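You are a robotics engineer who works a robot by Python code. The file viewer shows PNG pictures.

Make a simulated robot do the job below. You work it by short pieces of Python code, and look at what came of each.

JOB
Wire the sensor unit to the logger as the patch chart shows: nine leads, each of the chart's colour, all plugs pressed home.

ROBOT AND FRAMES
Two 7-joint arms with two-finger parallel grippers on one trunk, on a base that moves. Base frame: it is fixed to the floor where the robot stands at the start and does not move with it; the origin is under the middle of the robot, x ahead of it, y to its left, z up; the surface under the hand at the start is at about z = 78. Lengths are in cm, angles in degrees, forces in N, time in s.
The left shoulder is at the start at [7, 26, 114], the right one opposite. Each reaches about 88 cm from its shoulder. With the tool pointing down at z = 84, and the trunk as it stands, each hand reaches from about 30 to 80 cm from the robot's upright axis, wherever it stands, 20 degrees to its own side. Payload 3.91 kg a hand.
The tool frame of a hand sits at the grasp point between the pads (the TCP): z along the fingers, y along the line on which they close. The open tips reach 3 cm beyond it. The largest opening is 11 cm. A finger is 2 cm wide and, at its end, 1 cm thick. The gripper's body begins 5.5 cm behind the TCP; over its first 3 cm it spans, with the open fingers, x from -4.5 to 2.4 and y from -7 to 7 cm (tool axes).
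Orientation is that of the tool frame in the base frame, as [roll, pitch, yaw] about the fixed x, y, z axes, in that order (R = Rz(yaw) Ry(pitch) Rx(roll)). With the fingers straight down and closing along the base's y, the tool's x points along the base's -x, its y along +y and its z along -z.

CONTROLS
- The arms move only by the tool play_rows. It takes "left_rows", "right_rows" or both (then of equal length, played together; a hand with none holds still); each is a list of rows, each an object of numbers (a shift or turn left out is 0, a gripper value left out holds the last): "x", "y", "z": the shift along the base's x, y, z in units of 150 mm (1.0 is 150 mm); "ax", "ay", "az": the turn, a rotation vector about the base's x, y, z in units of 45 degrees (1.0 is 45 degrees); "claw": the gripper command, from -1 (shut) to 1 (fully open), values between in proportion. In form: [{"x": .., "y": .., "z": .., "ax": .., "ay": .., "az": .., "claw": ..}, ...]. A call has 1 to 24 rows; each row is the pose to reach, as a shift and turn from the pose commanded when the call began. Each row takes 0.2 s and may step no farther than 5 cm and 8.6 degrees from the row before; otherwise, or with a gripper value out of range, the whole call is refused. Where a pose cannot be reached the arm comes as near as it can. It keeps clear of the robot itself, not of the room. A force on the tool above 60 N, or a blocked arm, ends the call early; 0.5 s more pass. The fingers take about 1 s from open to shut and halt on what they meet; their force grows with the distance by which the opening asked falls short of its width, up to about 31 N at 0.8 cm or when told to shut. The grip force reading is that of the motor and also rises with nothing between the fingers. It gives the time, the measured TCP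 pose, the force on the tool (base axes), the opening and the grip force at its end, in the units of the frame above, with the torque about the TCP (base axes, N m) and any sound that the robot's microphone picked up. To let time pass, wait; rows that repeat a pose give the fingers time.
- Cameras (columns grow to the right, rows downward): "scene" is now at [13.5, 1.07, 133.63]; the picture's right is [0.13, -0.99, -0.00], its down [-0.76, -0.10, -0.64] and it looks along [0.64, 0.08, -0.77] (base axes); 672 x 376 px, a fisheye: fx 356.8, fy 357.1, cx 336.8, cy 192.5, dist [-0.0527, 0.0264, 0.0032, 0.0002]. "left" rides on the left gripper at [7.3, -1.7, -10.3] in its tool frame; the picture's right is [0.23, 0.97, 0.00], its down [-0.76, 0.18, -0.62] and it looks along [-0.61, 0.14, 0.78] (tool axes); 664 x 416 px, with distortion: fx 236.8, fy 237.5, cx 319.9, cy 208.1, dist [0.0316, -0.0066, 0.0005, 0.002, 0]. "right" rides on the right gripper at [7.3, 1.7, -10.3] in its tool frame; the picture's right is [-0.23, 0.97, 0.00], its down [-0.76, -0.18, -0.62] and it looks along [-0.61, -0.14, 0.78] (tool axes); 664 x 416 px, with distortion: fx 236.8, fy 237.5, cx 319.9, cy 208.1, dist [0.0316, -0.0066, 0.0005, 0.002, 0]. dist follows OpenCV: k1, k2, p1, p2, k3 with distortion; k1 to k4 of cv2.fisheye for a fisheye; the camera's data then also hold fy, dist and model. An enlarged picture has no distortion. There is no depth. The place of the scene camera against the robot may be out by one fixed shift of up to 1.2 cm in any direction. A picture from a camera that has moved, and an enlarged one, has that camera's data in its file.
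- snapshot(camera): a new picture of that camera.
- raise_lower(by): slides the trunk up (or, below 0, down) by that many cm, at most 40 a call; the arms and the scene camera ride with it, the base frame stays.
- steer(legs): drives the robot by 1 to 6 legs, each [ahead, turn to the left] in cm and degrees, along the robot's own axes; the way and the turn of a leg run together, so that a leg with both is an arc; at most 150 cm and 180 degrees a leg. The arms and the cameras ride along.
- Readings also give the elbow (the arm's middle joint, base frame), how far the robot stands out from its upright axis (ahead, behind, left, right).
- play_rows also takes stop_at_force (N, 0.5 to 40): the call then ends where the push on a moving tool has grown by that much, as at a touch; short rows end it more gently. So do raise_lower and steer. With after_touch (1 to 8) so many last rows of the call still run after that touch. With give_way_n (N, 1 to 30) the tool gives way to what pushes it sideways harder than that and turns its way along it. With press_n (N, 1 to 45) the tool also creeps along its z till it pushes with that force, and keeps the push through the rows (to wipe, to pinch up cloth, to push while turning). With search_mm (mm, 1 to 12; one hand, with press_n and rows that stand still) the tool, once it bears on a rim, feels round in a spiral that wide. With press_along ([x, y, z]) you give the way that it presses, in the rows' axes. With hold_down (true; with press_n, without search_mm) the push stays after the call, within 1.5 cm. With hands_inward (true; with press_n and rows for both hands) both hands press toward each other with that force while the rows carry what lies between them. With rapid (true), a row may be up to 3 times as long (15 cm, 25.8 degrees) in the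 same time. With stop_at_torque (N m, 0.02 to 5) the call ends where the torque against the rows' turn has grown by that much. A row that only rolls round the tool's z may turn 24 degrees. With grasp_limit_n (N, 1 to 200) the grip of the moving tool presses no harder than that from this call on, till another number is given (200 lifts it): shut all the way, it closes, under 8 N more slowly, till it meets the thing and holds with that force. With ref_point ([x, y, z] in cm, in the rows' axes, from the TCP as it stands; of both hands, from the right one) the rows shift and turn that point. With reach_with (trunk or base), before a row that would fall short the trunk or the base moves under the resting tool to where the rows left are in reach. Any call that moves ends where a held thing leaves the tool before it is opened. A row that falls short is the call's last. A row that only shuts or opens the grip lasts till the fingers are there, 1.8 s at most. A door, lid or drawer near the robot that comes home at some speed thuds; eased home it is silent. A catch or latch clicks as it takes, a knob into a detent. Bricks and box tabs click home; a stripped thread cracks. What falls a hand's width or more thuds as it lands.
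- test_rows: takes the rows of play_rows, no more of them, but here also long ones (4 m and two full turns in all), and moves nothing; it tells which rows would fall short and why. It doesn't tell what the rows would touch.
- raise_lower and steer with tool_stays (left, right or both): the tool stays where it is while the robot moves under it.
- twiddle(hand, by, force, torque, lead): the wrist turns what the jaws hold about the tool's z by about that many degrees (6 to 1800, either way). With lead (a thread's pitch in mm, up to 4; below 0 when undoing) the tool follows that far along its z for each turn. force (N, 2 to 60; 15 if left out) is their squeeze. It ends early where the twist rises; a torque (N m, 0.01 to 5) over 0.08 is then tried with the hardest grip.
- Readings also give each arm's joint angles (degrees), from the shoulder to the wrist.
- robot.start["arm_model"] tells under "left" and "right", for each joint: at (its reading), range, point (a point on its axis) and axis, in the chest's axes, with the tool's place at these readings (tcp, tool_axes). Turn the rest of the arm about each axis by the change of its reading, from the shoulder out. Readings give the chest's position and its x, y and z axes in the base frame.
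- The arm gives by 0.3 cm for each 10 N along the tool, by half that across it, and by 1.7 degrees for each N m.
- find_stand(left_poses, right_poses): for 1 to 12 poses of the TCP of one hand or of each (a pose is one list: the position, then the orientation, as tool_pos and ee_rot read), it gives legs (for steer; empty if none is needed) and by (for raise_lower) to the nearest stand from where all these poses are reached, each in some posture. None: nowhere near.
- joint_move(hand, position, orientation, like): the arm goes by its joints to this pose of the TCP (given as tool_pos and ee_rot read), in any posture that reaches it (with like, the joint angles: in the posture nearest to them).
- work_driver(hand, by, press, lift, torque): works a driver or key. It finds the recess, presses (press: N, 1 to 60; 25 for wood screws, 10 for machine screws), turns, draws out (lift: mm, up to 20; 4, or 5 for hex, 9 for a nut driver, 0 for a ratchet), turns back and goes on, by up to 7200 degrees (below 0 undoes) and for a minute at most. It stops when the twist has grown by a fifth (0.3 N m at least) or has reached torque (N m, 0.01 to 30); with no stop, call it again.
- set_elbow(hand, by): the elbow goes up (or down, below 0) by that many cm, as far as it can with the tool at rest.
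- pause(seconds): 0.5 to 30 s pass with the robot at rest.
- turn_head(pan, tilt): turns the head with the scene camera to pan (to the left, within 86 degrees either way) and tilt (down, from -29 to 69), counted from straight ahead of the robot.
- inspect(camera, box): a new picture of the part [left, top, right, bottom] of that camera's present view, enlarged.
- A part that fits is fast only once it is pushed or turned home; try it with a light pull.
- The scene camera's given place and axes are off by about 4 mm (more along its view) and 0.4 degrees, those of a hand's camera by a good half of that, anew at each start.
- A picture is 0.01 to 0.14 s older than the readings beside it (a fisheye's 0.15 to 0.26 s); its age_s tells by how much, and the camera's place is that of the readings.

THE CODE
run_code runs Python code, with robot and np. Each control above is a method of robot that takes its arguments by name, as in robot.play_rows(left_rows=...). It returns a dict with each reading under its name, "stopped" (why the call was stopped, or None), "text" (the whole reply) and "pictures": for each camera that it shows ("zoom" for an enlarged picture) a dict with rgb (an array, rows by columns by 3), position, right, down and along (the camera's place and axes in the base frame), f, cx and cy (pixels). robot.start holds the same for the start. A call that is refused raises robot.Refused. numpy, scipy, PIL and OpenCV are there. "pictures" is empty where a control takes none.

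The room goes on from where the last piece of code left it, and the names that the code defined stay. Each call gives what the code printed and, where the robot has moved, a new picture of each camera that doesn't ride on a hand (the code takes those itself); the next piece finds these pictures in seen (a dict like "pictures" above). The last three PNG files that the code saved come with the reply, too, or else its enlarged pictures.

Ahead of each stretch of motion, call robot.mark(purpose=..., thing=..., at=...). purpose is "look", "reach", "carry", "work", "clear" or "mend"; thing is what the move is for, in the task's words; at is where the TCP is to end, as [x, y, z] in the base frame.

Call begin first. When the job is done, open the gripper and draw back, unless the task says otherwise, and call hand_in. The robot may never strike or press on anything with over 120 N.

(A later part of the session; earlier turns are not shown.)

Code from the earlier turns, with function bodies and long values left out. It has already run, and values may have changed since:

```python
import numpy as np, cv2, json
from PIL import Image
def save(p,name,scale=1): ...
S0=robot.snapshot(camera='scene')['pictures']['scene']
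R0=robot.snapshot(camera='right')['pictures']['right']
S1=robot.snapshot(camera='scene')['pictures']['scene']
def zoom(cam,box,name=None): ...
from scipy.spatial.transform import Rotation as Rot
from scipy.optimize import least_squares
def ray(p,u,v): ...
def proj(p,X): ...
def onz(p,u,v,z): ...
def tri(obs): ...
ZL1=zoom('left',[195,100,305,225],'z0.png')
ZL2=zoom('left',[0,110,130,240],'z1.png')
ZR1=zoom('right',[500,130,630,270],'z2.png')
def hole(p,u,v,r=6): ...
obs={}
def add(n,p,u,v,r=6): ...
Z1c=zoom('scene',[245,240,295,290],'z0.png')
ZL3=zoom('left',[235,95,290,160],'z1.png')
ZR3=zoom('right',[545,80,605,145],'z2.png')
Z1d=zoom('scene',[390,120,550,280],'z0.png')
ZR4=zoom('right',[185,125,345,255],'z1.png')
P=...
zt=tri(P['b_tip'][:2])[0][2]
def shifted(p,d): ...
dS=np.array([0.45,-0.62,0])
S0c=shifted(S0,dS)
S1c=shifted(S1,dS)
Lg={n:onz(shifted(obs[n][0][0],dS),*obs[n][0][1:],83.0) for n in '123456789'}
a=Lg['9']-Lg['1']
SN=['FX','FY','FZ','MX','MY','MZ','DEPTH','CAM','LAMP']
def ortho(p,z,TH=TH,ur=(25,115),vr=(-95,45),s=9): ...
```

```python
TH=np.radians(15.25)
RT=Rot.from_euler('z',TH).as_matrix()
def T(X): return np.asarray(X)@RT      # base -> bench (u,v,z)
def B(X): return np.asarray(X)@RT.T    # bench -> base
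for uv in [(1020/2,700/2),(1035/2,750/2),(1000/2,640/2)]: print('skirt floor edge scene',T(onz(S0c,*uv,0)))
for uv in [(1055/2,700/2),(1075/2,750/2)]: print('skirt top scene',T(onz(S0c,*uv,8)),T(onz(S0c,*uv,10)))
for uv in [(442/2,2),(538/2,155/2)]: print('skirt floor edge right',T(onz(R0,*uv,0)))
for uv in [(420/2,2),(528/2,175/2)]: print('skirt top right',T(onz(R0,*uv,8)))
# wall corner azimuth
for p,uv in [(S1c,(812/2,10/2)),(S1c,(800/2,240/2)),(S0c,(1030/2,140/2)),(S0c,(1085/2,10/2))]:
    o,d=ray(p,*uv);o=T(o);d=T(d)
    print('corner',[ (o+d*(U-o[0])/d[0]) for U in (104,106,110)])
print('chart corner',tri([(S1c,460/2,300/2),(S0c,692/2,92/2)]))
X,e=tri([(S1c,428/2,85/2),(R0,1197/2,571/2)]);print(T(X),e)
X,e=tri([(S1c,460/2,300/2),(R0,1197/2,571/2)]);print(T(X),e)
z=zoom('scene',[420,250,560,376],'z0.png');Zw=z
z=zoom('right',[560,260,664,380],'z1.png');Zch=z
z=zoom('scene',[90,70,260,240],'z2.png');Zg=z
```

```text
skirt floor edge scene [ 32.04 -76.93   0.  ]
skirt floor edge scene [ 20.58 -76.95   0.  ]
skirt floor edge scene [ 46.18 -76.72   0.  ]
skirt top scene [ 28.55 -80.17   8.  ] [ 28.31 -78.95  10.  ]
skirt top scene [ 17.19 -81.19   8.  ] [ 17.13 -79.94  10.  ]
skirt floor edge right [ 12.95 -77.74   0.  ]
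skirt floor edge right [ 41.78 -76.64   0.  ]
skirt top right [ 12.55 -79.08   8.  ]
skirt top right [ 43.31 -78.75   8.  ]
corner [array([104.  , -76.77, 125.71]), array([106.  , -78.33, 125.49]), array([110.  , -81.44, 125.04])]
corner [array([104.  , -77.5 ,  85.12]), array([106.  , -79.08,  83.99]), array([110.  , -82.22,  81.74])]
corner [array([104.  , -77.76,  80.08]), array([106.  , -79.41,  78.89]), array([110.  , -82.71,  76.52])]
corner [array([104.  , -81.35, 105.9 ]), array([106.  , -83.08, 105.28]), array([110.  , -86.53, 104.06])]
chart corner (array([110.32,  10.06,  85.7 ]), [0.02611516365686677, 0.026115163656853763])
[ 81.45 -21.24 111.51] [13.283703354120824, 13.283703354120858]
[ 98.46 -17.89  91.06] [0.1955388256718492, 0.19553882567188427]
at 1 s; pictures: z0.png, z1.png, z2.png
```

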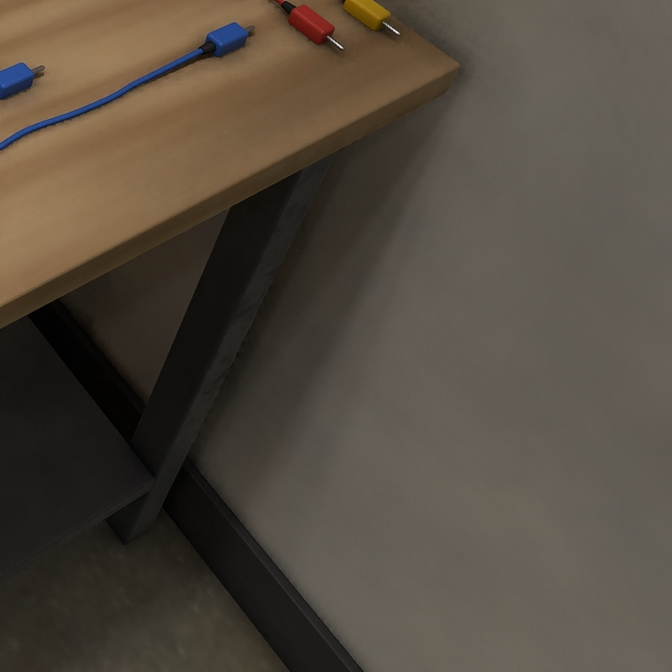

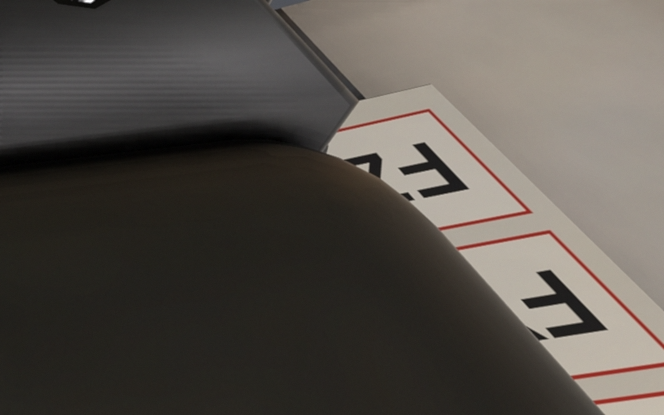

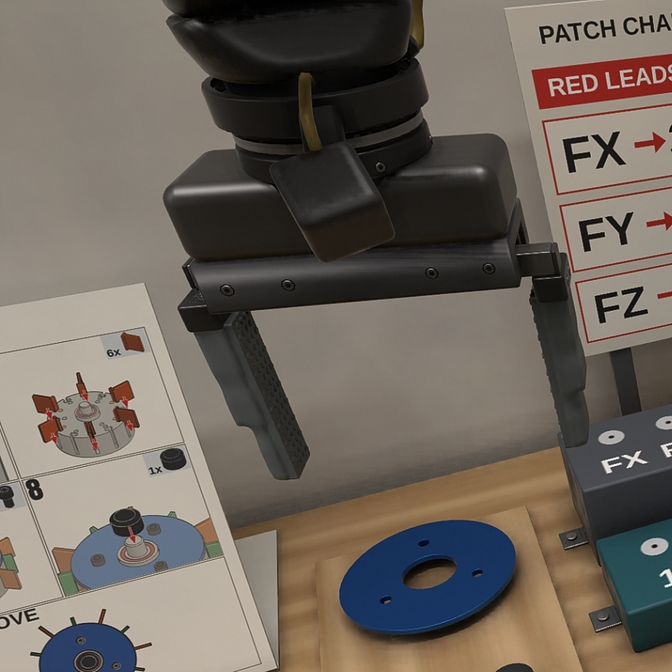

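```python
AM=robot.start['arm_model']
def rotm(a,t):
    K=np.array([[0,-a[2],a[1]],[a[2],0,-a[0]],[-a[1],a[0],0]]);return np.eye(3)+np.sin(t)*K+(1-np.cos(t))*K@K
ARM={h:dict(q0=np.array(m['at']),rng=np.array(m['range']),P=np.array(m['point']),A=np.array(m['axis'])/np.linalg.norm(m['axis'],axis=1)[:,None],tcp=np.array(m['tcp']),R=np.array(m['tool_axes']).T) for h,m in AM.items()}
def fk(h,q):
    m=ARM[h];R=np.eye(3);t=np.zeros(3);Ps=[];As=[]
    for i in range(7):
        p=R@m['P'][i]+t;Ps.append(p);As.append(R@m['A'][i])
        Ri=rotm(m['A'][i],np.radians(q[i]-m['q0'][i]))
        t=R@(m['P'][i]-Ri@m['P'][i])+t;R=R@Ri
    return R@m['tcp']+t,R@m['R'],np.array(Ps),np.array(As)
for h in ARM:
    p,R,Ps,As=fk(h,np.zeros(7));print(h,p,'\n',R,'\n',Ps,'\n',As)
r=robot.find_stand(left_poses=[[*B([90,-59.5,90]),180,-45,15],[*B([90,-17.8,90]),180,-45,15]])
print(r['text'])
import os;print(os.cpu_count())
import time
```

```text
left [  6.98  26.01 -87.79] 
 [[-1. -0.  0.]
 [-0.  1. -0.]
 [-0. -0. -1.]] 
 [[  6.98  18.79   0.01]
 [  6.98  26.03   0.01]
 [  6.98  26.03 -11.34]
 [ 10.08  26.02 -37.82]
 [  6.99  26.03 -61.04]
 [  6.98  26.02 -68.79]
 [  6.98  26.02 -74.29]] 
 [[ 0. -1.  0.]
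 [ 1.  0.  0.]
 [-0.  0.  1.]
 [ 0. -1.  0.]
 [ 1.  0.  0.]
 [ 0. -1.  0.]
 [-0.  0.  1.]]
right [  7.03 -26.   -87.79] 
 [[-1. -0.  0.]
 [-0.  1.  0.]
 [-0.  0. -1.]] 
 [[  6.98 -18.76   0.01]
 [  6.98 -26.     0.01]
 [  6.99 -26.   -11.34]
 [ 10.1  -26.   -37.83]
 [  7.02 -26.   -61.04]
 [  7.02 -26.   -68.79]
 [  7.02 -26.   -74.29]] 
 [[ 0. -1.  0.]
 [-1. -0. -0.]
 [ 0. -0. -1.]
 [ 0. -1. -0.]
 [-1. -0. -0.]
 [ 0. -1.  0.]
 [ 0.  0. -1.]]
legs: [[0.0, -59.0], [43.73, 0.0], [0.0, 29.0]]
by: 0.0
2
at 1 s; pictures: scene
```

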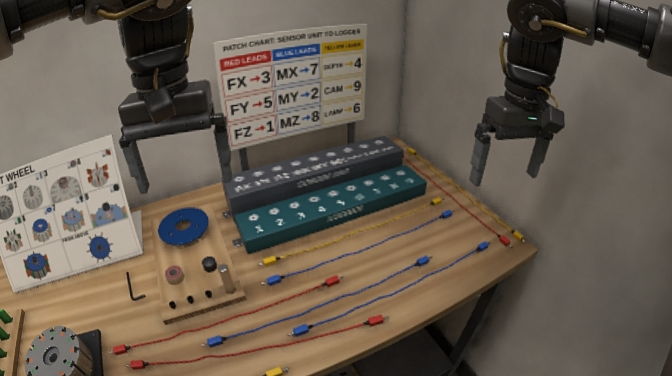

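```python
UP=np.array([0,0,1.])
def hd(b): b=np.radians(b);return np.array([np.cos(b),np.sin(b),0])
def toolR(az,tilt,cam):
    # bench frame: tool points to azimuth az, tilted from straight down; cam=+1 camera on top/front side, -1 under/back side
    t=np.radians(tilt);h=hd(az)
    z=np.sin(t)*h-np.cos(t)*UP;x=cam*(np.cos(t)*h+np.sin(t)*UP)
    return np.stack([x,np.cross(z,x),z],1)
# fast batch FK from zero pose
Z={h:fk(h,np.zeros(7)) for h in ARM}
def fkb(h,Q):
    p0,R0_,P,A=Z[h];n=len(Q);R=np.tile(np.eye(3),(n,1,1));t=np.zeros((n,3));Ps=np.zeros((n,7,3));As=np.zeros((n,7,3))
    q=np.radians(Q)
    for i in range(7):
        Ps[:,i]=R@P[i]+t;As[:,i]=R@A[i];a=A[i]
        K=np.array([[0,-a[2],a[1]],[a[2],0,-a[0]],[-a[1],a[0],0]])
        Ri=np.eye(3)+np.sin(q[:,i])[:,None,None]*K+(1-np.cos(q[:,i]))[:,None,None]*(K@K)
        t=np.einsum('nij,nj->ni',R,P[i]-Ri@P[i])+t;R=R@Ri
    return R@p0+t,R@R0_,Ps,As
def ikb(h,p,R,Q,it=60,marg=0):
    rng=ARM[h]['rng'];Q=Q.copy()
    for k in range(it):
        pp,RR,Ps,As=fkb(h,Q)
        e=np.concatenate([p-pp,20*Rot.from_matrix(R@RR.transpose(0,2,1)).as_rotvec()],1)
        J=np.concatenate([np.cross(As,pp[:,None]-Ps),20*As],2).transpose(0,2,1)
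        for rep in range(2):
            dq=np.einsum('nji,nj->ni',J,np.linalg.solve(J@J.transpose(0,2,1)+1.0*np.eye(6),e[...,None])[...,0])
            blk=((Q<=rng[:,0]+marg+1e-6)&(dq<0))|((Q>=rng[:,1]-marg-1e-6)&(dq>0))
            J=J*(~blk)[:,None,:]
        dq=np.degrees(dq);m=np.abs(dq).max(1,keepdims=True);dq*=np.minimum(1,20/np.maximum(m,1e-9))
        Q=np.clip(Q+dq,rng[:,0]+marg,rng[:,1]-marg)
    pp,RR,Ps,As=fkb(h,Q)
    e=np.concatenate([p-pp,20*Rot.from_matrix(R@RR.transpose(0,2,1)).as_rotvec()],1)
    return Q,np.linalg.norm(e,axis=1),Ps
rs=np.random.RandomState(0)
def sols(h,stand,p,R,n=60):
    Rc=Rot.from_euler('z',stand[2],degrees=True).as_matrix();c=np.array([stand[0],stand[1],stand[3]])
    rng=ARM[h]['rng'];Q=rng[:,0]+rs.rand(n,7)*(rng[:,1]-rng[:,0])
    Q,e,Ps=ikb(h,Rc.T@(p-c),Rc.T@R,Q,it=45)
    ok=e<0.05;Q=Q[ok];W=Ps[ok]@Rc.T+c
    mg=np.minimum(Q-rng[:,0],rng[:,1]-Q).min(1) if len(Q) else np.zeros(0)
    wall=W[:,2:,1].min(1)+78.3-6 if len(Q) else mg
    return Q,W,mg,wall
def show(h,stand,name,p,R):
    Q,W,mg,wall=sols(h,stand,p-2.2*R[:,2],R)
    ok=(wall>3)&(W[:,3,2]>92) if len(Q) else []
    if not np.any(ok): print(h,name,'none',len(Q));return
    i=np.argmax(np.where(ok,mg,-1));print(h,name,'marg %.0f wall %.0f'%(mg[i],wall[i]),np.round(Q[i]),'elbow',np.round(W[i,3]))
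t0=time.time()
stand=(8,-28,0,114)
for h in ['left','right']:
  for cam in (1,-1):
    print('---',h,'camera at insertion','top' if cam==1 else 'under')
    for nm,c,az in [('Y1L',(67.4,-17.7,79.2),90),('Y1R',(67.4,-64.5,79.2),-90),('B2R',(52,-47.5,79.2),-90),('R1L',(56.5,19.5,79.2),90)]:
        show(h,stand,nm,np.array(c),toolR(az,45,-cam))
    for nm,c in [('FX',(90,-17.8,89)),('LAMP',(90,-59.5,89)),('1',(78.3,-17.8,85)),('9',(78.3,-59.5,85))]:
        for az in (-40,0,40):
            show(h,stand,nm+' az%d'%az,np.array(c),toolR(az,45,cam))
print(time.time()-t0)
```

```text
--- left camera at insertion top
left Y1L marg 1 wall 40 [  72.  -22.  -27.    3.  -73. -111. -169.] elbow [ 49. -18. 106.]
left Y1R none 0
left B2R marg 25 wall 36 [ 69.   2. -89.  91. -44. -14.  74.] elbow [ 50.  -4. 100.]
left R1L marg 2 wall 72 [ 100.   24. -145.  100.  -82.  -12. -104.] elbow [ 50.  12. 118.]
left FX az-40 marg 36 wall 62 [ 86.  13. -92.  44. -41.   6. -97.] elbow [ 52.   4. 111.]
left FX az0 marg 30 wall 54 [ 79.   7. -71.  50. -50. -43. -74.] elbow [ 52.  -0. 108.]
left FX az40 none 0
left LAMP az-40 none 0
left LAMP az0 none 0
left LAMP az40 none 0
left 1 az-40 marg 46 wall 62 [  86.   29. -101.   86.  -33.  -14.  -80.] elbow [ 49.  14. 111.]
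left 1 az0 marg 31 wall 54 [  96.   12. -115.   87.  -53.  -37.  -18.] elbow [ 53.   3. 116.]
left 1 az40 marg 11 wall 45 [  56.    1.  -58.   72.    2. -104.  -99.] elbow [47. -4. 94.]
left 9 az-40 none 0
left 9 az0 none 0
left 9 az40 none 0
--- left camera at insertion under
left Y1L marg 1 wall 40 [  71.  -22.  -25.    4.  -73. -114.   12.] elbow [ 49. -17. 105.]
left Y1R none 0
left B2R marg 25 wall 36 [  70.    2.  -91.   91.  -42.  -13. -105.] elbow [ 51.  -4. 101.]
left R1L marg 1 wall 72 [ 101.   24. -146.  100.  -81.  -12.   76.] elbow [ 50.  12. 118.]
left FX az-40 marg 37 wall 62 [  90.   14. -104.   47.  -34.   11.   92.] elbow [ 52.   4. 113.]
left FX az0 marg 30 wall 55 [ 82.   7. -80.  50. -51. -37. 114.] elbow [ 53.  -0. 110.]
left FX az40 none 0
left LAMP az-40 none 0
left LAMP az0 none 0
left LAMP az40 none 0
left 1 az-40 marg 45 wall 62 [ 80.  30. -91.  85. -39. -16.  95.] elbow [ 49.  14. 108.]
left 1 az0 marg 22 wall 55 [ 85.  16. -97.  85. -61. -45. 150.] elbow [ 52.   5. 111.]
left 1 az40 marg 11 wall 45 [  56.    1.  -56.   72.   -2. -104.   84.] elbow [47. -4. 94.]
left 9 az-40 none 0
left 9 az0 none 0
left 9 az40 none 0
--- right camera at insertion top
right Y1L marg 30 wall 17 [ 74.   7. -87.  64. -46.  11.  55.] elbow [ 51. -55. 104.]
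right Y1R marg 0 wall 17 [  94.    5. -141.   66.  -84.    2. -120.] elbow [ 53. -55. 114.]
right B2R marg 4 wall 21 [ 101.  -16. -141.   98.  -80.   17.  -77.] elbow [ 51. -42. 118.]
right R1L none 0
right FX az-40 none 0
right FX az0 none 0
right FX az40 none 0
right LAMP az-40 marg 37 wall 11 [ 70.  14. -46.  46. -39. -75. -80.] elbow [ 51. -61. 104.]
right LAMP az0 marg 40 wall 8 [  56.   17.  -13.   61.  -43.  -62. -131.] elbow [ 47. -65.  96.]
right LAMP az40 marg 36 wall 3 [  90.   28. -108.   38.  -33.   30. -101.] elbow [ 50. -69. 113.]
right 1 az-40 none 0
right 1 az0 marg 11 wall 21 [ 61. -12. -58.  60. -32. -76. -91.] elbow [ 48. -44.  98.]
right 1 az40 marg 25 wall 18 [ 78.   2. -85.  65. -43. -25. -83.] elbow [ 52. -52. 106.]
right 9 az-40 marg 16 wall 7 [  51.   22.  -58.   83.   56.  -99. -154.] elbow [ 44. -66.  93.]
right 9 az0 marg 2 wall 13 [ 49. -21.  32.  90.  71. -69.  78.] elbow [ 44. -42.  93.]
right 9 az40 marg 11 wall 3 [  58.  -12.   70.   77.  -54. -104.  141.] elbow [ 47. -49.  95.]
--- right camera at insertion under
right Y1L marg 30 wall 17 [  78.    7.  -97.   66.  -38.   15. -118.] elbow [ 52. -56. 106.]
right Y1R marg 2 wall 17 [  95.    4. -144.   67.  -82.    4.   61.] elbow [ 53. -55. 115.]
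right B2R marg 2 wall 22 [ 103.  -19. -145.  100.  -73.   20.  104.] elbow [ 50. -40. 120.]
right R1L none 0
right FX az-40 none 0
right FX az0 none 0
right FX az40 none 0
right LAMP az-40 marg 37 wall 12 [ 73.  14. -50.  43. -45. -72. 107.] elbow [ 51. -61. 105.]
right LAMP az0 marg 40 wall 8 [ 57.  18. -14.  60. -44. -61.  51.] elbow [ 47. -65.  97.]
right LAMP az40 marg 34 wall 3 [  89.   28. -103.   36.  -37.   29.   75.] elbow [ 50. -69. 113.]
right 1 az-40 none 0
right 1 az0 marg 11 wall 21 [ 60. -12. -57.  61. -28. -77.  85.] elbow [ 47. -44.  97.]
right 1 az40 marg 25 wall 18 [ 77.   2. -84.  65. -43. -26.  96.] elbow [ 52. -52. 106.]
right 9 az-40 marg 11 wall 11 [ 103.   14. -136.   81.  -64.  -24. -160.] elbow [ 52. -61. 120.]
right 9 az0 marg 2 wall 13 [ 104.  -21.  133.   95.   37.  -32. -159.] elbow [ 50. -42. 121.]
right 9 az40 marg 8 wall 3 [  61.  -10.   77.   73.  -72. -107.  -25.] elbow [ 48. -50.  96.]
9.549432754516602
at 1 s; pictures: none, as the robot has not moved
```

```python
robot.mark(purpose='look',thing='room between base and bench',at=[55.2,9.9,113.0])
r=robot.turn_head(pan=0,tilt=69)
S2=robot.snapshot(camera='scene')['pictures']['scene'];S2c=shifted(S2,dS)
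save(S2,'s.png',2)
print({k:v for k,v in S2.items() if k!='rgb'})
```

```text
{'position': array([ 11.1 ,  -0.02, 131.22]), 'right': array([ 0., -1., -0.]), 'down': array([-0.93, -0.  , -0.36]), 'along': array([ 0.36,  0.  , -0.93]), 'f': 356.8, 'cx': 336.8, 'cy': 192.5, 'fy': 357.1, 'dist': array([-0.05,  0.03,  0.  ,  0.  ]), 'model': 'fisheye', 'age_s': 0.169}
at 3 s; pictures: scene, s.png
```

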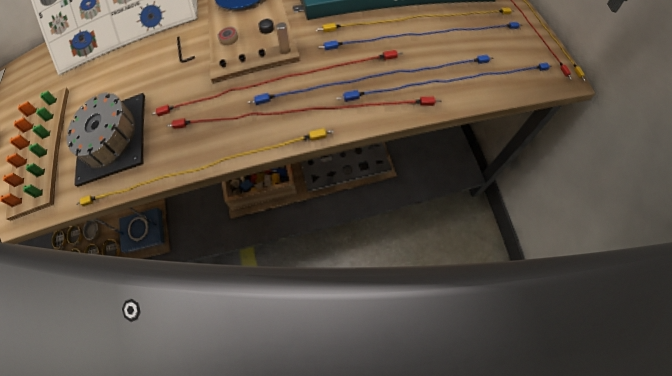

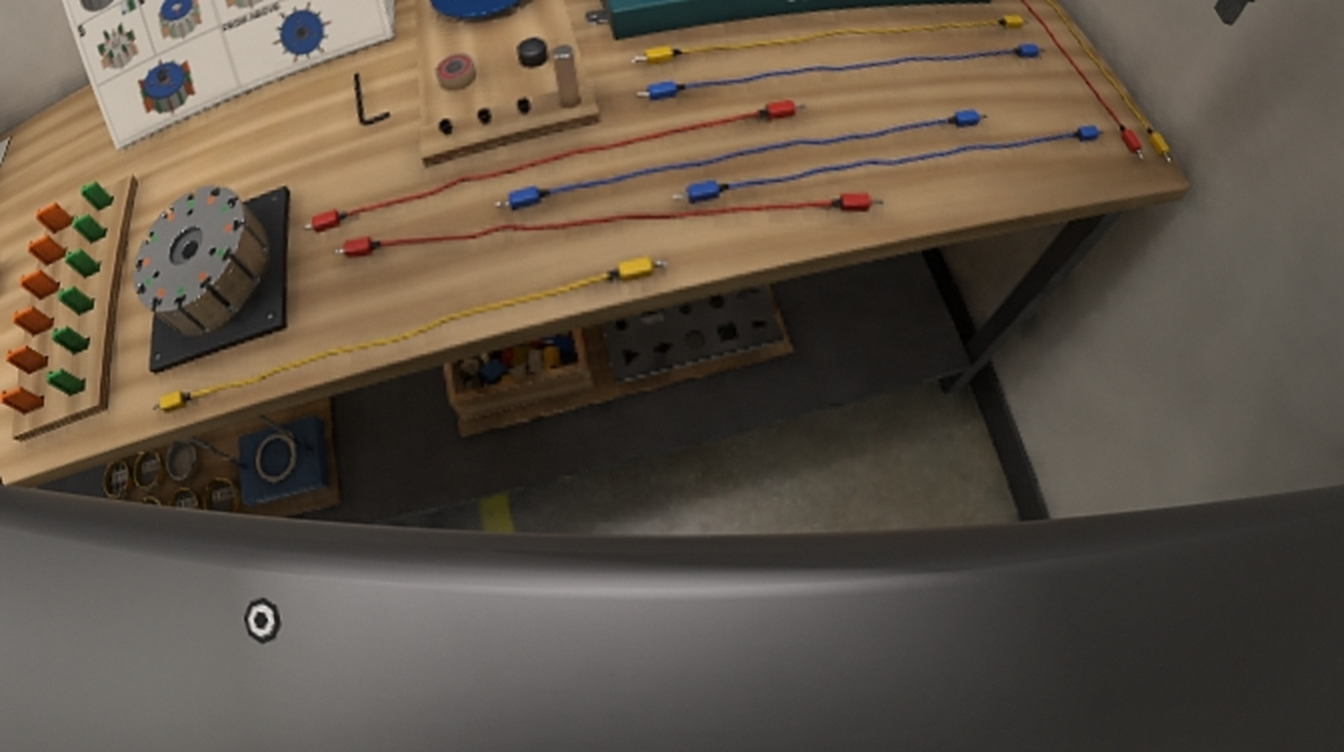

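```python
print('leg foot',T(onz(S2c,950/2,392/2,0)))
for zz in (10,15,20): print('shelf edge',zz,T(onz(S2c,510/2,492/2,zz)),T(onz(S2c,950/2,378/2,zz)))
print('hidden limit',onz(S2c,336,267,0),onz(S2c,336,267,30))
ZF=zoom('right',[395,120,520,240],'z0.png')
ZF2=zoom('right',[140,160,260,280],'z1.png')
def best(h,stand,p,R):
    Q,W,mg,wall=sols(h,stand,p-2.2*R[:,2],R,n=40)
    if not len(Q): return -1
    ok=(wall>3)&(W[:,3,2]>92)
    return int(mg[ok].max()) if ok.any() else -1
PL={'Y1L':(67.4,-17.7,90),'B1L':(62,-16.5,90),'B3L':(48,-16.6,90),'B2L':(52,-0.7,90),'R1L':(56.5,19.5,90),'R2L':(52,16,80),'Y2L':(41.8,38.3,90),
    'Y1R':(67.4,-64.5,-90),'B1R':(62,-63.5,-90),'B3R':(48,-63.5,-90),'B2R':(52,-47.5,-90),'R1R':(56.5,-27.3,-90),'R2R':(43.6,-30,-97),'Y2R':(41.8,-8.8,-90),'R3N':(46.3,-70,180)}
for stand in [(11,-2,0,114),(11,-2,0,126),(11,-12,0,114),(11,-12,0,126)]:
    print(stand)
    for h in ['right','left']:
        print(' ',h,{n:best(h,stand,np.array([c[0],c[1],79.2]),toolR(c[2],45 if n[-1]=='L' else 25,-1)) for n,c in PL.items()})
        d={}
        for n,c,ph in [('FX',(90,-17.8,88.5),45),('MY',(90,-38.6,88.5),45),('LAMP',(90,-59.5,88.5),45),('1',(78.3,-17.8,84.5),65),('5',(78.3,-38.6,84.5),65),('9',(78.3,-59.5,84.5),65)]:
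            d[n]=[best(h,stand,np.array(c),toolR(az,ph,1)) for az in (-40,-20,0,20)]
        print('    ',d)
```

```text
leg foot [ 43.58 -72.27   0.  ]
shelf edge 10 [44.46 17.28 10.  ] [ 43.78 -68.22  10.  ]
shelf edge 15 [43.08 16.42 15.  ] [ 42.43 -65.56  15.  ]
shelf edge 20 [41.7  15.56 20.  ] [ 41.08 -62.89  20.  ]
hidden limit [32.96 -0.31  0.  ] [28.07 -0.39 30.  ]
(11, -2, 0, 114)
  right {'Y1L': 36, 'B1L': 37, 'B3L': 16, 'B2L': 26, 'R1L': 21, 'R2L': 27, 'Y2L': -1, 'Y1R': 22, 'B1R': 9, 'B3R': 20, 'B2R': 5, 'R1R': 1, 'R2R': 2, 'Y2R': 2, 'R3N': -1}
     {'FX': [23, 30, 35, 40], 'MY': [34, 41, 38, 42], 'LAMP': [42, 43, 30, -1], '1': [2, 22, 39, 39], '5': [21, 39, 39, 46], '9': [50, 54, 60, 64]}
  left {'Y1L': -1, 'B1L': -1, 'B3L': -1, 'B2L': -1, 'R1L': 1, 'R2L': 1, 'Y2L': -1, 'Y1R': -1, 'B1R': -1, 'B3R': -1, 'B2R': -1, 'R1R': 2, 'R2R': -1, 'Y2R': 12, 'R3N': -1}
     {'FX': [-1, -1, -1, -1], 'MY': [-1, -1, -1, -1], 'LAMP': [-1, -1, -1, -1], '1': [26, 18, 7, -1], '5': [-1, -1, -1, -1], '9': [-1, -1, -1, -1]}
(11, -2, 0, 126)
  right {'Y1L': 37, 'B1L': 49, 'B3L': 33, 'B2L': 41, 'R1L': 18, 'R2L': 27, 'Y2L': -1, 'Y1R': 30, 'B1R': 23, 'B3R': 23, 'B2R': 13, 'R1R': 5, 'R2R': 9, 'Y2R': 3, 'R3N': -1}
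     {'FX': [18, 30, 39, 44], 'MY': [43, 49, 52, 48], 'LAMP': [26, 31, 15, -1], '1': [20, 33, 50, 54], '5': [35, 50, 53, 60], '9': [61, 64, 64, 45]}
  left {'Y1L': -1, 'B1L': -1, 'B3L': -1, 'B2L': -1, 'R1L': 0, 'R2L': 0, 'Y2L': -1, 'Y1R': -1, 'B1R': -1, 'B3R': -1, 'B2R': -1, 'R1R': -1, 'R2R': -1, 'Y2R': 27, 'R3N': -1}
     {'FX': [-1, -1, -1, -1], 'MY': [-1, -1, -1, -1], 'LAMP': [-1, -1, -1, -1], '1': [20, 13, 0, -1], '5': [-1, -1, -1, -1], '9': [-1, -1, -1, -1]}
(11, -12, 0, 114)
  right {'Y1L': 41, 'B1L': 39, 'B3L': 16, 'B2L': 35, 'R1L': 5, 'R2L': 12, 'Y2L': -1, 'Y1R': 12, 'B1R': 11, 'B3R': 15, 'B2R': 8, 'R1R': 9, 'R2R': 9, 'Y2R': -1, 'R3N': -1}
     {'FX': [5, 18, 27, 33], 'MY': [21, 36, 34, 41], 'LAMP': [39, 38, 33, 39], '1': [6, 17, 39, 25], '5': [12, 32, 36, 40], '9': [38, 44, 48, 51]}
  left {'Y1L': -1, 'B1L': -1, 'B3L': -1, 'B2L': -1, 'R1L': 2, 'R2L': 1, 'Y2L': 1, 'Y1R': -1, 'B1R': -1, 'B3R': -1, 'B2R': -1, 'R1R': 17, 'R2R': 12, 'Y2R': 6, 'R3N': -1}
     {'FX': [20, 16, 8, -1], 'MY': [-1, -1, -1, -1], 'LAMP': [-1, -1, -1, -1], '1': [40, 34, 24, 13], '5': [8, -1, -1, -1], '9': [-1, -1, -1, -1]}
(11, -12, 0, 126)
  right {'Y1L': 47, 'B1L': 48, 'B3L': 33, 'B2L': 36, 'R1L': 0, 'R2L': 10, 'Y2L': -1, 'Y1R': 19, 'B1R': 18, 'B3R': 7, 'B2R': 11, 'R1R': 10, 'R2R': 6, 'Y2R': -1, 'R3N': -1}
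     {'FX': [-1, 15, 25, 31], 'MY': [33, 43, 50, 54], 'LAMP': [43, 47, 43, 30], '1': [15, 27, 36, 45], '5': [25, 36, 52, 55], '9': [47, 60, 63, 61]}
  left {'Y1L': -1, 'B1L': -1, 'B3L': -1, 'B2L': -1, 'R1L': 0, 'R2L': 1, 'Y2L': 2, 'Y1R': -1, 'B1R': -1, 'B3R': -1, 'B2R': -1, 'R1R': 17, 'R2R': 15, 'Y2R': 22, 'R3N': -1}
     {'FX': [11, 12, 0, -1], 'MY': [-1, -1, -1, -1], 'LAMP': [-1, -1, -1, -1], '1': [36, 29, 19, 7], '5': [-1, -1, -1, -1], '9': [-1, -1, -1, -1]}
at 3 s; pictures: z0.png, z1.png
```

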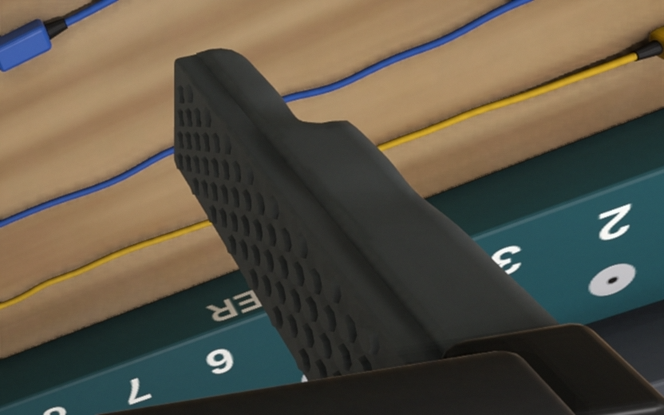

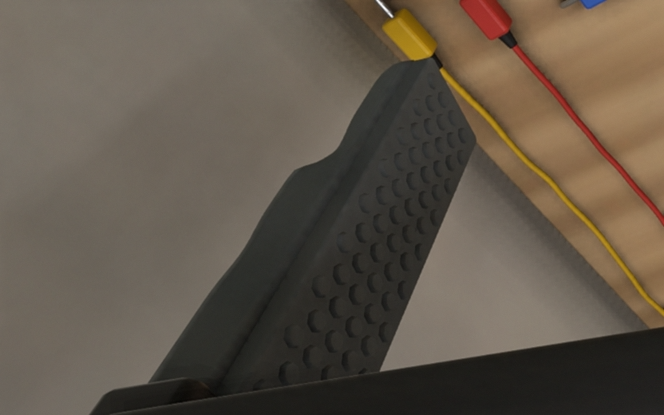

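```python
def pose(r,h='right'):
    return np.array(r[h+'_tool_pos'],float),Rot.from_euler('xyz',r[h+'_ee_rot'],degrees=True).as_matrix()
p0,Rr0=pose(robot.start)
def on_tool_y(p,u,v,y,P,R):
    o,d=ray(p,u,v);o=R.T@(o-P);d=R.T@d;return o+d*(y-o[1])/d[1]
print('cam in tool',Rr0.T@(R0['position']-p0), Rr0.T@R0['along'])
for uv in [(175,62),(175,165),(305,378),(192,70),(230,140),(370,360)]: print('A',on_tool_y(ZF,*uv,5.5,p0,Rr0))
for uv in [(432,58),(476,138),(380,368),(222,395),(330,210)]: print('B',on_tool_y(ZF2,*uv,-5.5,p0,Rr0))
pl,Rl=pose(robot.start,'left')
for uv in [(260,110),(260,205),(135,392)]: print('L',on_tool_y(ZL1,*uv,-5.5,pl,Rl))
print(robot.test_rows(right_rows=[dict(x=0.5,y=1,z=-1)])['text'])
```

```text
cam in tool [  7.24   1.6  -10.38] [-0.61 -0.14  0.78]
A [0.77 5.5  2.92]
A [-1.21  5.5   2.91]
A [-1.22  5.5  -2.65]
A [1.01 5.5  2.03]
A [0.68 5.5  0.31]
A [ 0.29  5.5  -3.93]
B [ 1.14 -5.5   2.26]
B [-0.68 -5.5   2.28]
B [-0.72 -5.5  -3.08]
B [ 1.34 -5.5  -4.99]
B [ 1.36 -5.5  -2.04]
L [ 1.29 -5.5   2.14]
L [-0.46 -5.5   2.11]
L [-0.34 -5.5  -3.04]
every row is in reach
at 3 s; pictures: scene
```

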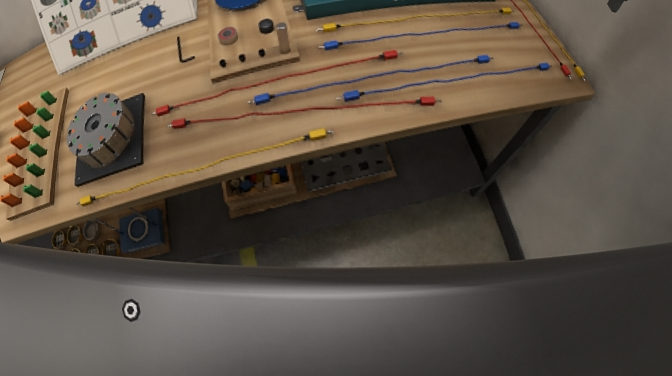

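```python
robot.mark(purpose='reach',thing='stand at the sensor unit and logger',at=[*B([63,-39,121.4])])
r=robot.raise_lower(by=12)
r=robot.steer(legs=[[10.6,15.15]])
print(r['stopped'])
r=robot.turn_head(pan=-27,tilt=52)
print(r['text'])
last=r
print(T([r['robot x, y, heading'][0],r['robot x, y, heading'][1],0]))
S3=robot.snapshot(camera='scene')['pictures']['scene'];R3=robot.snapshot(camera='right')['pictures']['right'];L3=robot.snapshot(camera='left')['pictures']['left']
save(S3,'s.png',2);save(R3,'r.png',2);save(L3,'l.png',2)
```

```text
None
clock: 8.0
left_tool_pos: [60.94, 25.88, 125.18]
left_ee_rot: [180.0, -0.1, -164.3]
left_contact_force: [0.8, 0.2, 0.3]
left_ft_torque: [0.0, 0.01, 0.02]
left_opening: 11.02
left_finger_force: 0.1
left_joint angles: [130.3, 5.0, -113.7, 75.2, -83.6, 43.5, 154.0]
left_elbow: [38.86, 36.78, 149.68]
right_tool_pos: [71.19, -20.62, 121.29]
right_ee_rot: [179.9, 0.0, -164.4]
right_contact_force: [0.1, -0.5, -0.5]
right_ft_torque: [0.01, 0.03, 0.0]
right_opening: 10.99
right_finger_force: 0.2
right_joint angles: [136.3, 38.4, -127.8, 92.1, -83.7, 34.3, 133.6]
right_elbow: [52.26, -36.3, 147.06]
trunk travel left (down, up): [-76.9, 17.1]
robot x, y, heading: [10.42, 1.5, 15.7]
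stands out: [60.6, 28.4, 34.2, 56.0]
chest position: [10.52, 1.35, 125.87]
chest axes: [[0.9625, 0.2712, -0.0001], [-0.2712, 0.9625, 0.0002], [0.0001, -0.0002, 1.0]]
head pan, tilt: [-27.0, 52.0]
[10.45 -1.29  0.  ]
at 8 s; pictures: scene, s.png, r.png, l.png
```

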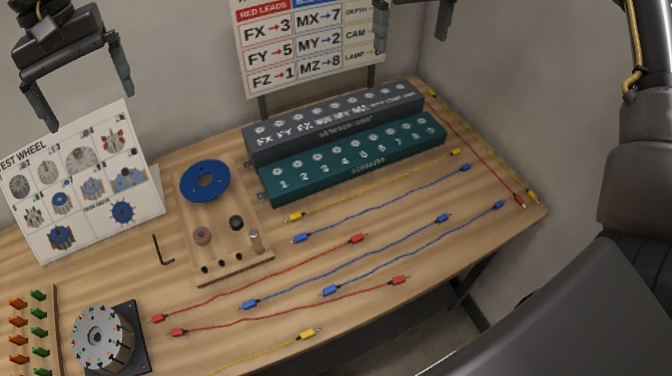

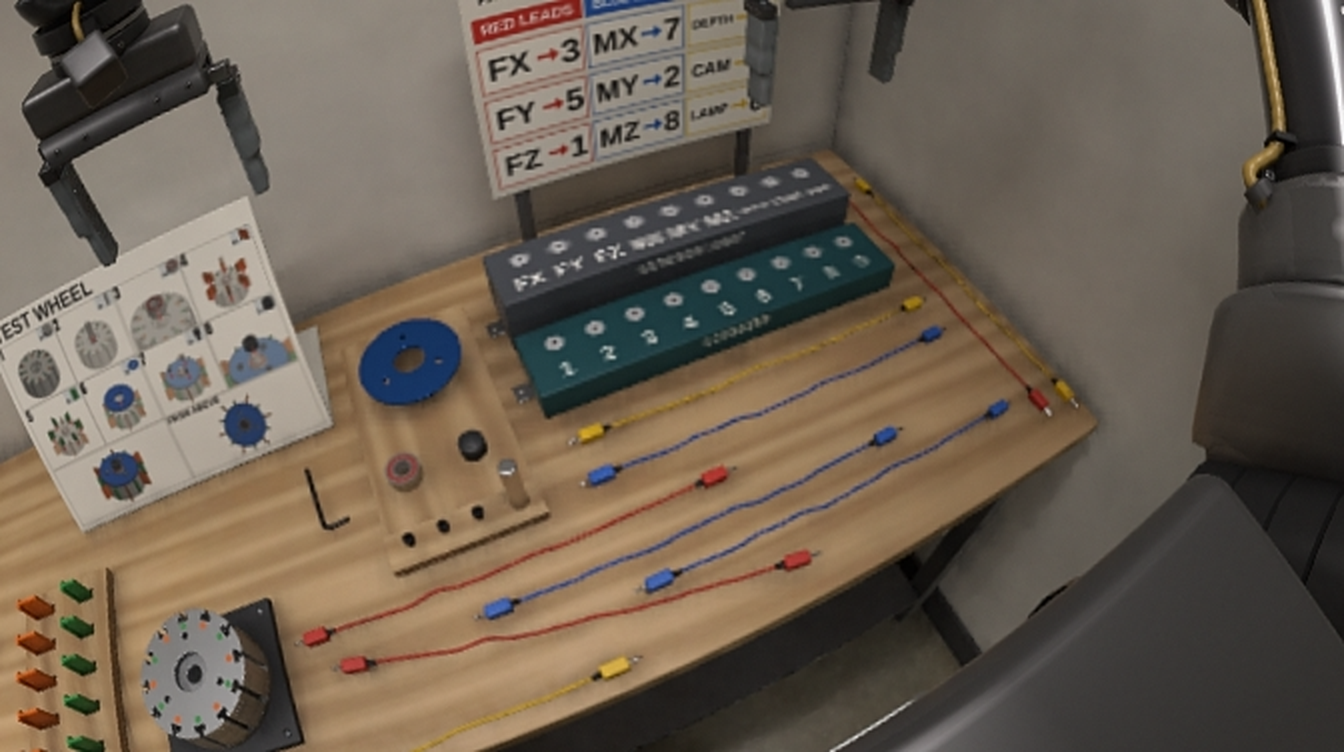

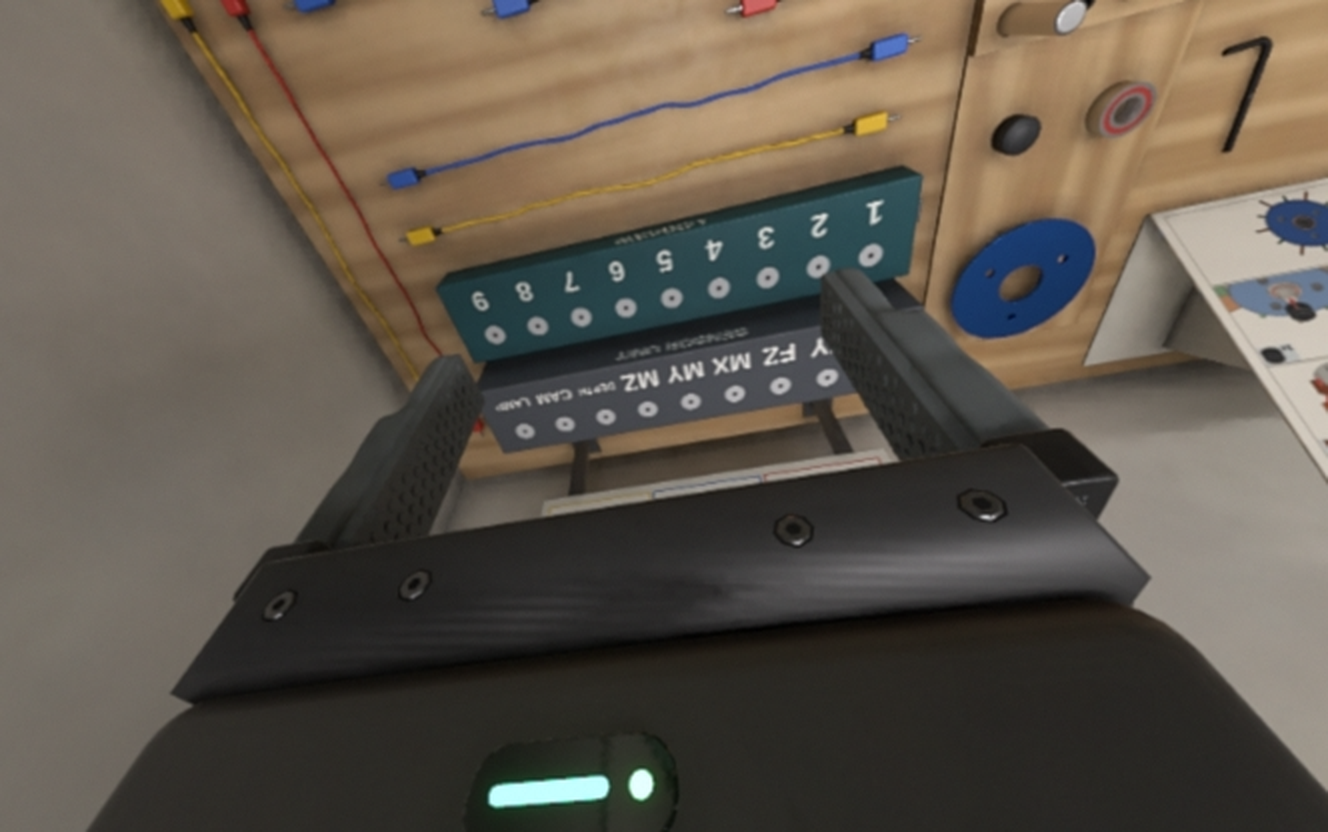

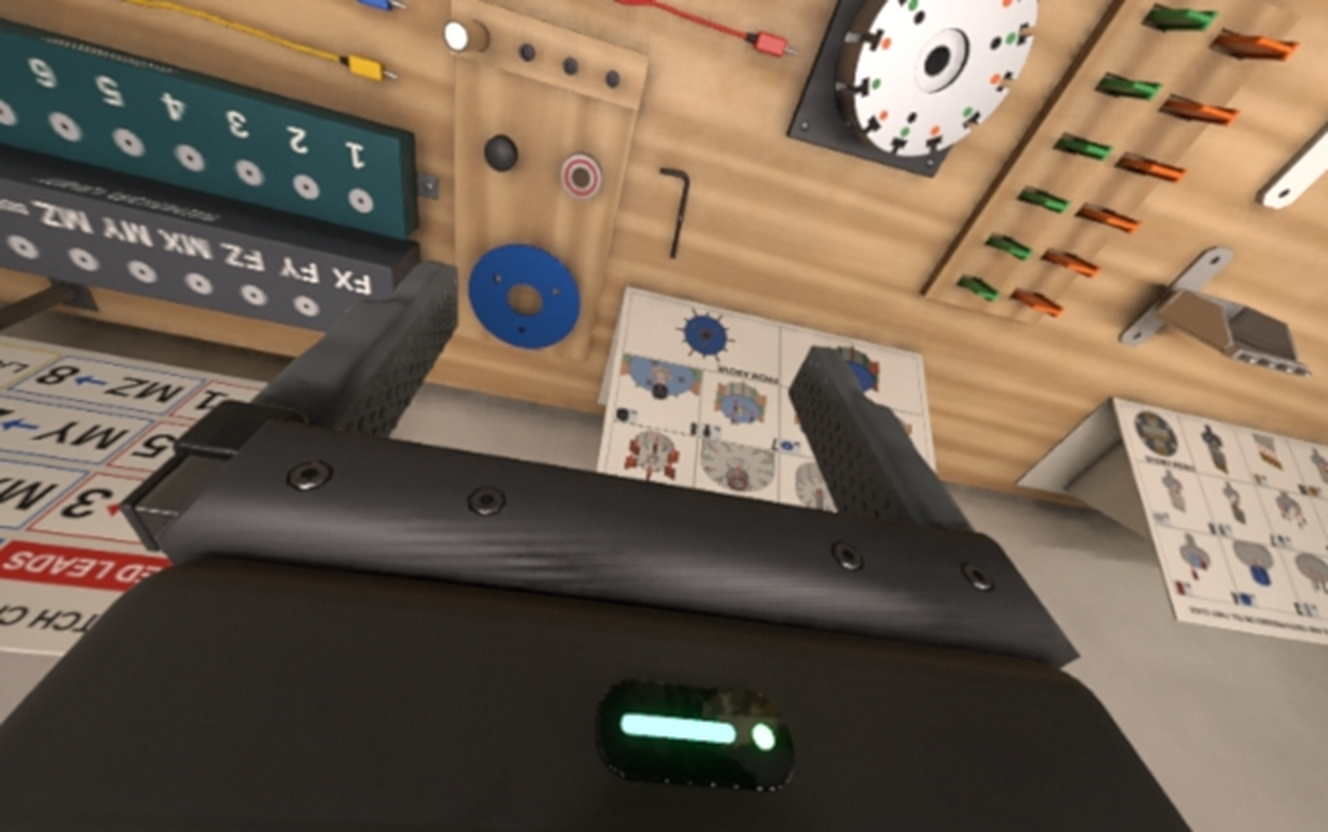

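```python
LN=list('123456789')
SOCK={}
for i in range(9):
    SOCK[LN[i]]=np.array([78.3,-17.8-5.2*i,83.0]);SOCK[SN[i]]=np.array([89.8,-17.8-5.2*i,87.0])
def ringfit(p,X):
    uv=proj(p,B(X))[0];rad=np.linalg.norm(proj(p,B(X+[0,1.1,0]))[0]-uv)
    H,W=p['rgb'].shape[:2]
    im=p['rgb'].astype(float);g=im.min(2)
    R=int(rad*2.6)
    if not(0<uv[0]<W and 0<uv[1]<H): return None
    x0,y0=max(0,int(uv[0])-R),max(0,int(uv[1])-R);w=g[y0:int(uv[1])+R,x0:int(uv[0])+R]
    th=(np.percentile(w,97)+np.percentile(w,40))/2
    cs,hier=cv2.findContours((w>th).astype(np.uint8),cv2.RETR_CCOMP,cv2.CHAIN_APPROX_NONE)
    bestc=None
    for k,c in enumerate(cs):
        if hier[0][k][3]!=-1 or len(c)<12: continue
        (cx,cy),(a,b),ang=cv2.fitEllipse(c);A=cv2.contourArea(c)
        if abs(A/(np.pi*a*b/4)-1)>0.04 or not(1.3*rad<max(a,b)<3.2*rad): continue
        if c[:,0,0].min()==0 or c[:,0,1].min()==0 or c[:,0,0].max()==w.shape[1]-1 or c[:,0,1].max()==w.shape[0]-1: continue
        if cv2.contourArea(cv2.convexHull(c))>1.07*A: continue
        d=np.hypot(cx+x0-uv[0],cy+y0-uv[1])
        if d<1.3*rad and (bestc is None or d<bestc[0]): bestc=(d,cx+x0,cy+y0,min(a,b))
    if bestc is None: return None
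    try: h=hole(p,bestc[1],bestc[2],max(3,int(bestc[3]*0.3)))
    except Exception: return None
    if np.hypot(h[0]-bestc[1],h[1]-bestc[2])>0.2*rad: return None
    return np.array(h)
def zoom_at(cam,full,X,half,name=None):
    uv=proj(full,B(X))[0];H,W=full['rgb'].shape[:2]
    hx,hy=half,half*(1 if cam=='scene' else 0.627)
    cx=np.clip(uv[0],hx,W-hx);cy=np.clip(uv[1],hy,H-hy)
    return zoom(cam,[cx-hx,cy-hy,cx+hx,cy+hy],name)
OB=[]  # (cam, stand, picture, socket, uv)
def collect(cam,full,centres,half=55):
    n=0
    for X in centres:
        z=zoom_at(cam,full,np.array(X,float),half)
        for s,Xs in SOCK.items():
            uv=ringfit(z,Xs)
            if uv is not None: OB.append((cam,1,z,s,uv));n+=1
    return n
cs=[(u,v,zz) for u,zz in ((78.3,83),(89.8,87)) for v in (-23,-38.6,-54)]
print(collect('right',R3,cs),collect('left',L3,cs),collect('scene',S3,cs))
for n,o in obs.items():
    for p,u,v in o:
        cam='left' if (p is ZL1 or p is ZL2) else 'right' if p is ZR1 else 'scene'
        OB.append((cam,0,p,n,np.array([u,v])))
CAL={c:np.zeros(6) for c in ('left','right','scene')}
def corr(p,c):
    # c: shift (camera axes, cm), rotation (camera axes, deg)
    M=np.stack([p['right'],p['down'],p['along']],1);q=dict(p)
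    q['position']=np.array(p['position'])+M@c[:3];M2=M@Rot.from_rotvec(np.radians(c[3:])).as_matrix()
    q['right'],q['down'],q['along']=M2.T;return q
def sockets(x):
    u0,v0,z0,u1,v1,z1,ang,pitch=x[:8];d=np.array([np.sin(np.radians(ang)),-np.cos(np.radians(ang)),0])*pitch
    S={}
    for i in range(9): S[LN[i]]=np.array([u0,v0,z0])+d*i;S[SN[i]]=np.array([u1,v1,z1])+d*i
    return S
def resid(x,det=False):
    S=sockets(x);C={'left':x[8:14],'right':x[14:20],'scene':x[20:26]};sh=x[26:29];b=x[29:32]
    out=[];cache={}
    for cam,st,p,s,uv in OB:
        if id(p) not in cache:
            q=corr(p,C[cam])
            if cam=='scene': q['position']=q['position']+(sh if st==0 else B(sh))
            cache[id(p)]=q
        q=cache[id(p)];X=B(S[s])
        if st==0: X=Rot.from_euler('z',b[2],degrees=True).apply(X)+[b[0],b[1],0]
        out.append((proj(q,X)[0]-uv)/p['f']*1000/(0.6 if cam!='scene' else 1.0))
    if det: return np.array(out)
    pri=[x[8:11]/.2,x[11:14]/.25,x[14:17]/.2,x[17:20]/.25,x[20:23]/.4,x[23:26]/.4,sh/.7,b/[.5,.5,.5]]
    return np.concatenate([np.ravel(out)]+pri)
x0=np.r_[78.3,-17.8,83,89.8,-17.8,87,0,5.2,np.zeros(24)]
sol=least_squares(resid,x0,loss='soft_l1');XS=sol.x
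print(XS[:8],'\nL',XS[8:14],'\nR',XS[14:20],'\nS',XS[20:26],XS[26:29],'\nbase',XS[29:32])
d=resid(XS,True)
for c in CAL:
    for st in (0,1):
        m=np.array([o[0]==c and o[1]==st for o in OB]);print(c,st,m.sum(),np.sqrt((d[m]**2).mean()))
```

```text
Traceback (most recent call last):
  File "code17", line 44, in <module>
    print(collect('right',R3,cs),collect('left',L3,cs),collect('scene',S3,cs))
          ~~~~~~~^^^^^^^^^^^^^^^
  File "code17", line 40, in collect
    uv=ringfit(z,Xs)
  File "code17", line 19, in ringfit
    if abs(A/(np.pi*a*b/4)-1)>0.04 or not(1.3*rad<max(a,b)<3.2*rad): continue
           ~^^~~~~~~~~~~~~
ZeroDivisionError: float division by zero
at 8 s; pictures: 040_zoom.png
```

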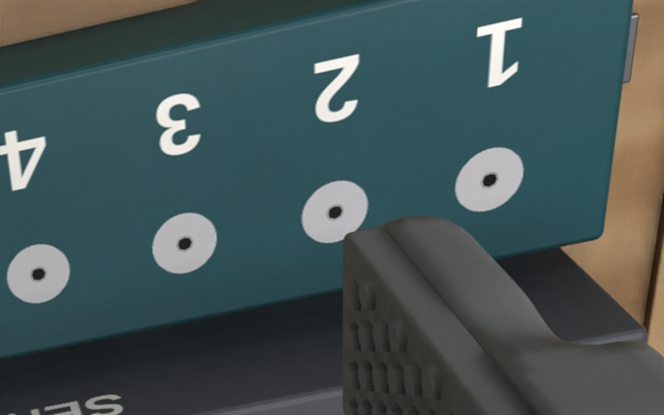

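```python
def ringfit(p,X,tol=1.3):
    uv=proj(p,B(X))[0];rad=np.linalg.norm(proj(p,B(X+[0,1.1,0]))[0]-uv)
    H,W=p['rgb'].shape[:2]
    im=p['rgb'].astype(float);g=im.min(2)
    R=int(rad*2.6)
    if not(0<uv[0]<W and 0<uv[1]<H): return None
    x0,y0=max(0,int(uv[0])-R),max(0,int(uv[1])-R);w=g[y0:int(uv[1])+R,x0:int(uv[0])+R]
    th=(np.percentile(w,97)+np.percentile(w,40))/2
    cs,hier=cv2.findContours((w>th).astype(np.uint8),cv2.RETR_CCOMP,cv2.CHAIN_APPROX_NONE)
    bestc=None
    for k,c in enumerate(cs):
        if hier[0][k][3]!=-1 or len(c)<12: continue
        (cx,cy),(a,b),ang=cv2.fitEllipse(c);A=cv2.contourArea(c)
        if not a*b>1: continue
        if abs(A/(np.pi*a*b/4)-1)>0.04 or not(1.3*rad<max(a,b)<3.2*rad): continue
        if c[:,0,0].min()==0 or c[:,0,1].min()==0 or c[:,0,0].max()==w.shape[1]-1 or c[:,0,1].max()==w.shape[0]-1: continue
        if cv2.contourArea(cv2.convexHull(c))>1.07*A: continue
        d=np.hypot(cx+x0-uv[0],cy+y0-uv[1])
        if d<tol*rad and (bestc is None or d<bestc[0]): bestc=(d,cx+x0,cy+y0,min(a,b))
    if bestc is None: return None
    try: h=hole(p,bestc[1],bestc[2],max(3,int(bestc[3]*0.3)))
    except Exception: return None
    if np.hypot(h[0]-bestc[1],h[1]-bestc[2])>0.2*rad: return None
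    return np.array(h)
OB=[]
cs=[(u,v,zz) for u,zz in ((78.3,83),(89.8,87)) for v in (-23,-38.6,-54)]
print(collect('right',R3,cs),collect('left',L3,cs),collect('scene',S3,cs))
for n,o in obs.items():
    for p,u,v in o:
        cam='left' if (p is ZL1 or p is ZL2) else 'right' if p is ZR1 else 'scene'
        OB.append((cam,0,p,n,np.array([u,v])))
CAL={c:np.zeros(6) for c in ('left','right','scene')}
def corr(p,c):
    M=np.stack([p['right'],p['down'],p['along']],1);q=dict(p)
    q['position']=np.array(p['position'])+M@c[:3];M2=M@Rot.from_rotvec(np.radians(c[3:])).as_matrix()
    q['right'],q['down'],q['along']=M2.T;return q
def sockets(x):
    u0,v0,z0,u1,v1,z1,ang,pitch=x[:8];d=np.array([np.sin(np.radians(ang)),-np.cos(np.radians(ang)),0])*pitch
    S={}
    for i in range(9): S[LN[i]]=np.array([u0,v0,z0])+d*i;S[SN[i]]=np.array([u1,v1,z1])+d*i
    return S
def resid(x,det=False):
    S=sockets(x);C={'left':x[8:14],'right':x[14:20],'scene':x[20:26]};sh=x[26:29];b=x[29:32]
    out=[];cache={};Rb=Rot.from_euler('z',b[2],degrees=True).as_matrix()
    for cam,st,p,s,uv in OB:
        if id(p) not in cache:
            q=corr(p,C[cam])
            if cam=='scene': q['position']=q['position']+(sh if st==0 else B(sh))
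            cache[id(p)]=q
        q=cache[id(p)];X=B(S[s])
        if st==0: X=Rb@X+[b[0],b[1],0]
        out.append((proj(q,X)[0]-uv)/p['f']*1000/(0.6 if cam!='scene' else 1.0))
    if det: return np.array(out)
    pri=[x[8:11]/.2,x[11:14]/.25,x[14:17]/.2,x[17:20]/.25,x[20:23]/.4,x[23:26]/.4,sh/.7,b/[.5,.5,.5]]
    return np.concatenate([np.ravel(out)]+pri)
x0=np.r_[78.3,-17.8,83,89.8,-17.8,87,0,5.2,np.zeros(24)]
sol=least_squares(resid,x0,loss='soft_l1');XS=sol.x
print(XS[:8],'\nL',XS[8:14],'\nR',XS[14:20],'\nS',XS[20:26],XS[26:29],'\nbase',XS[29:32])
d=resid(XS,True)
for c in CAL:
    for st in (0,1):
        m=np.array([o[0]==c and o[1]==st for o in OB]);print(c,st,m.sum(),np.sqrt((d[m]**2).mean()))
Image.fromarray(np.zeros((8,8,3),np.uint8)).save('blank.png')
```

```text
25 17 52
[ 78.69 -18.06  82.56  90.2  -18.21  86.6   -0.69   5.21] 
L [-0.12  0.2  -0.13 -0.19  0.11  0.38] 
R [ 0.06 -0.32  0.03 -0.15 -0.43  0.51] 
S [ 0.32 -0.21 -0.07  0.08  0.39  0.52] [ 0.66  0.02 -0.78] 
base [ 0.03 -0.04  0.02]
left 0 5 0.4137012564352393
left 1 17 0.28139140327335216
right 0 4 1.2000182176401395
right 1 25 0.3799711608352423
scene 0 36 0.2651529908635801
scene 1 52 0.12652668064055994
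at 8 s; pictures: blank.png
```

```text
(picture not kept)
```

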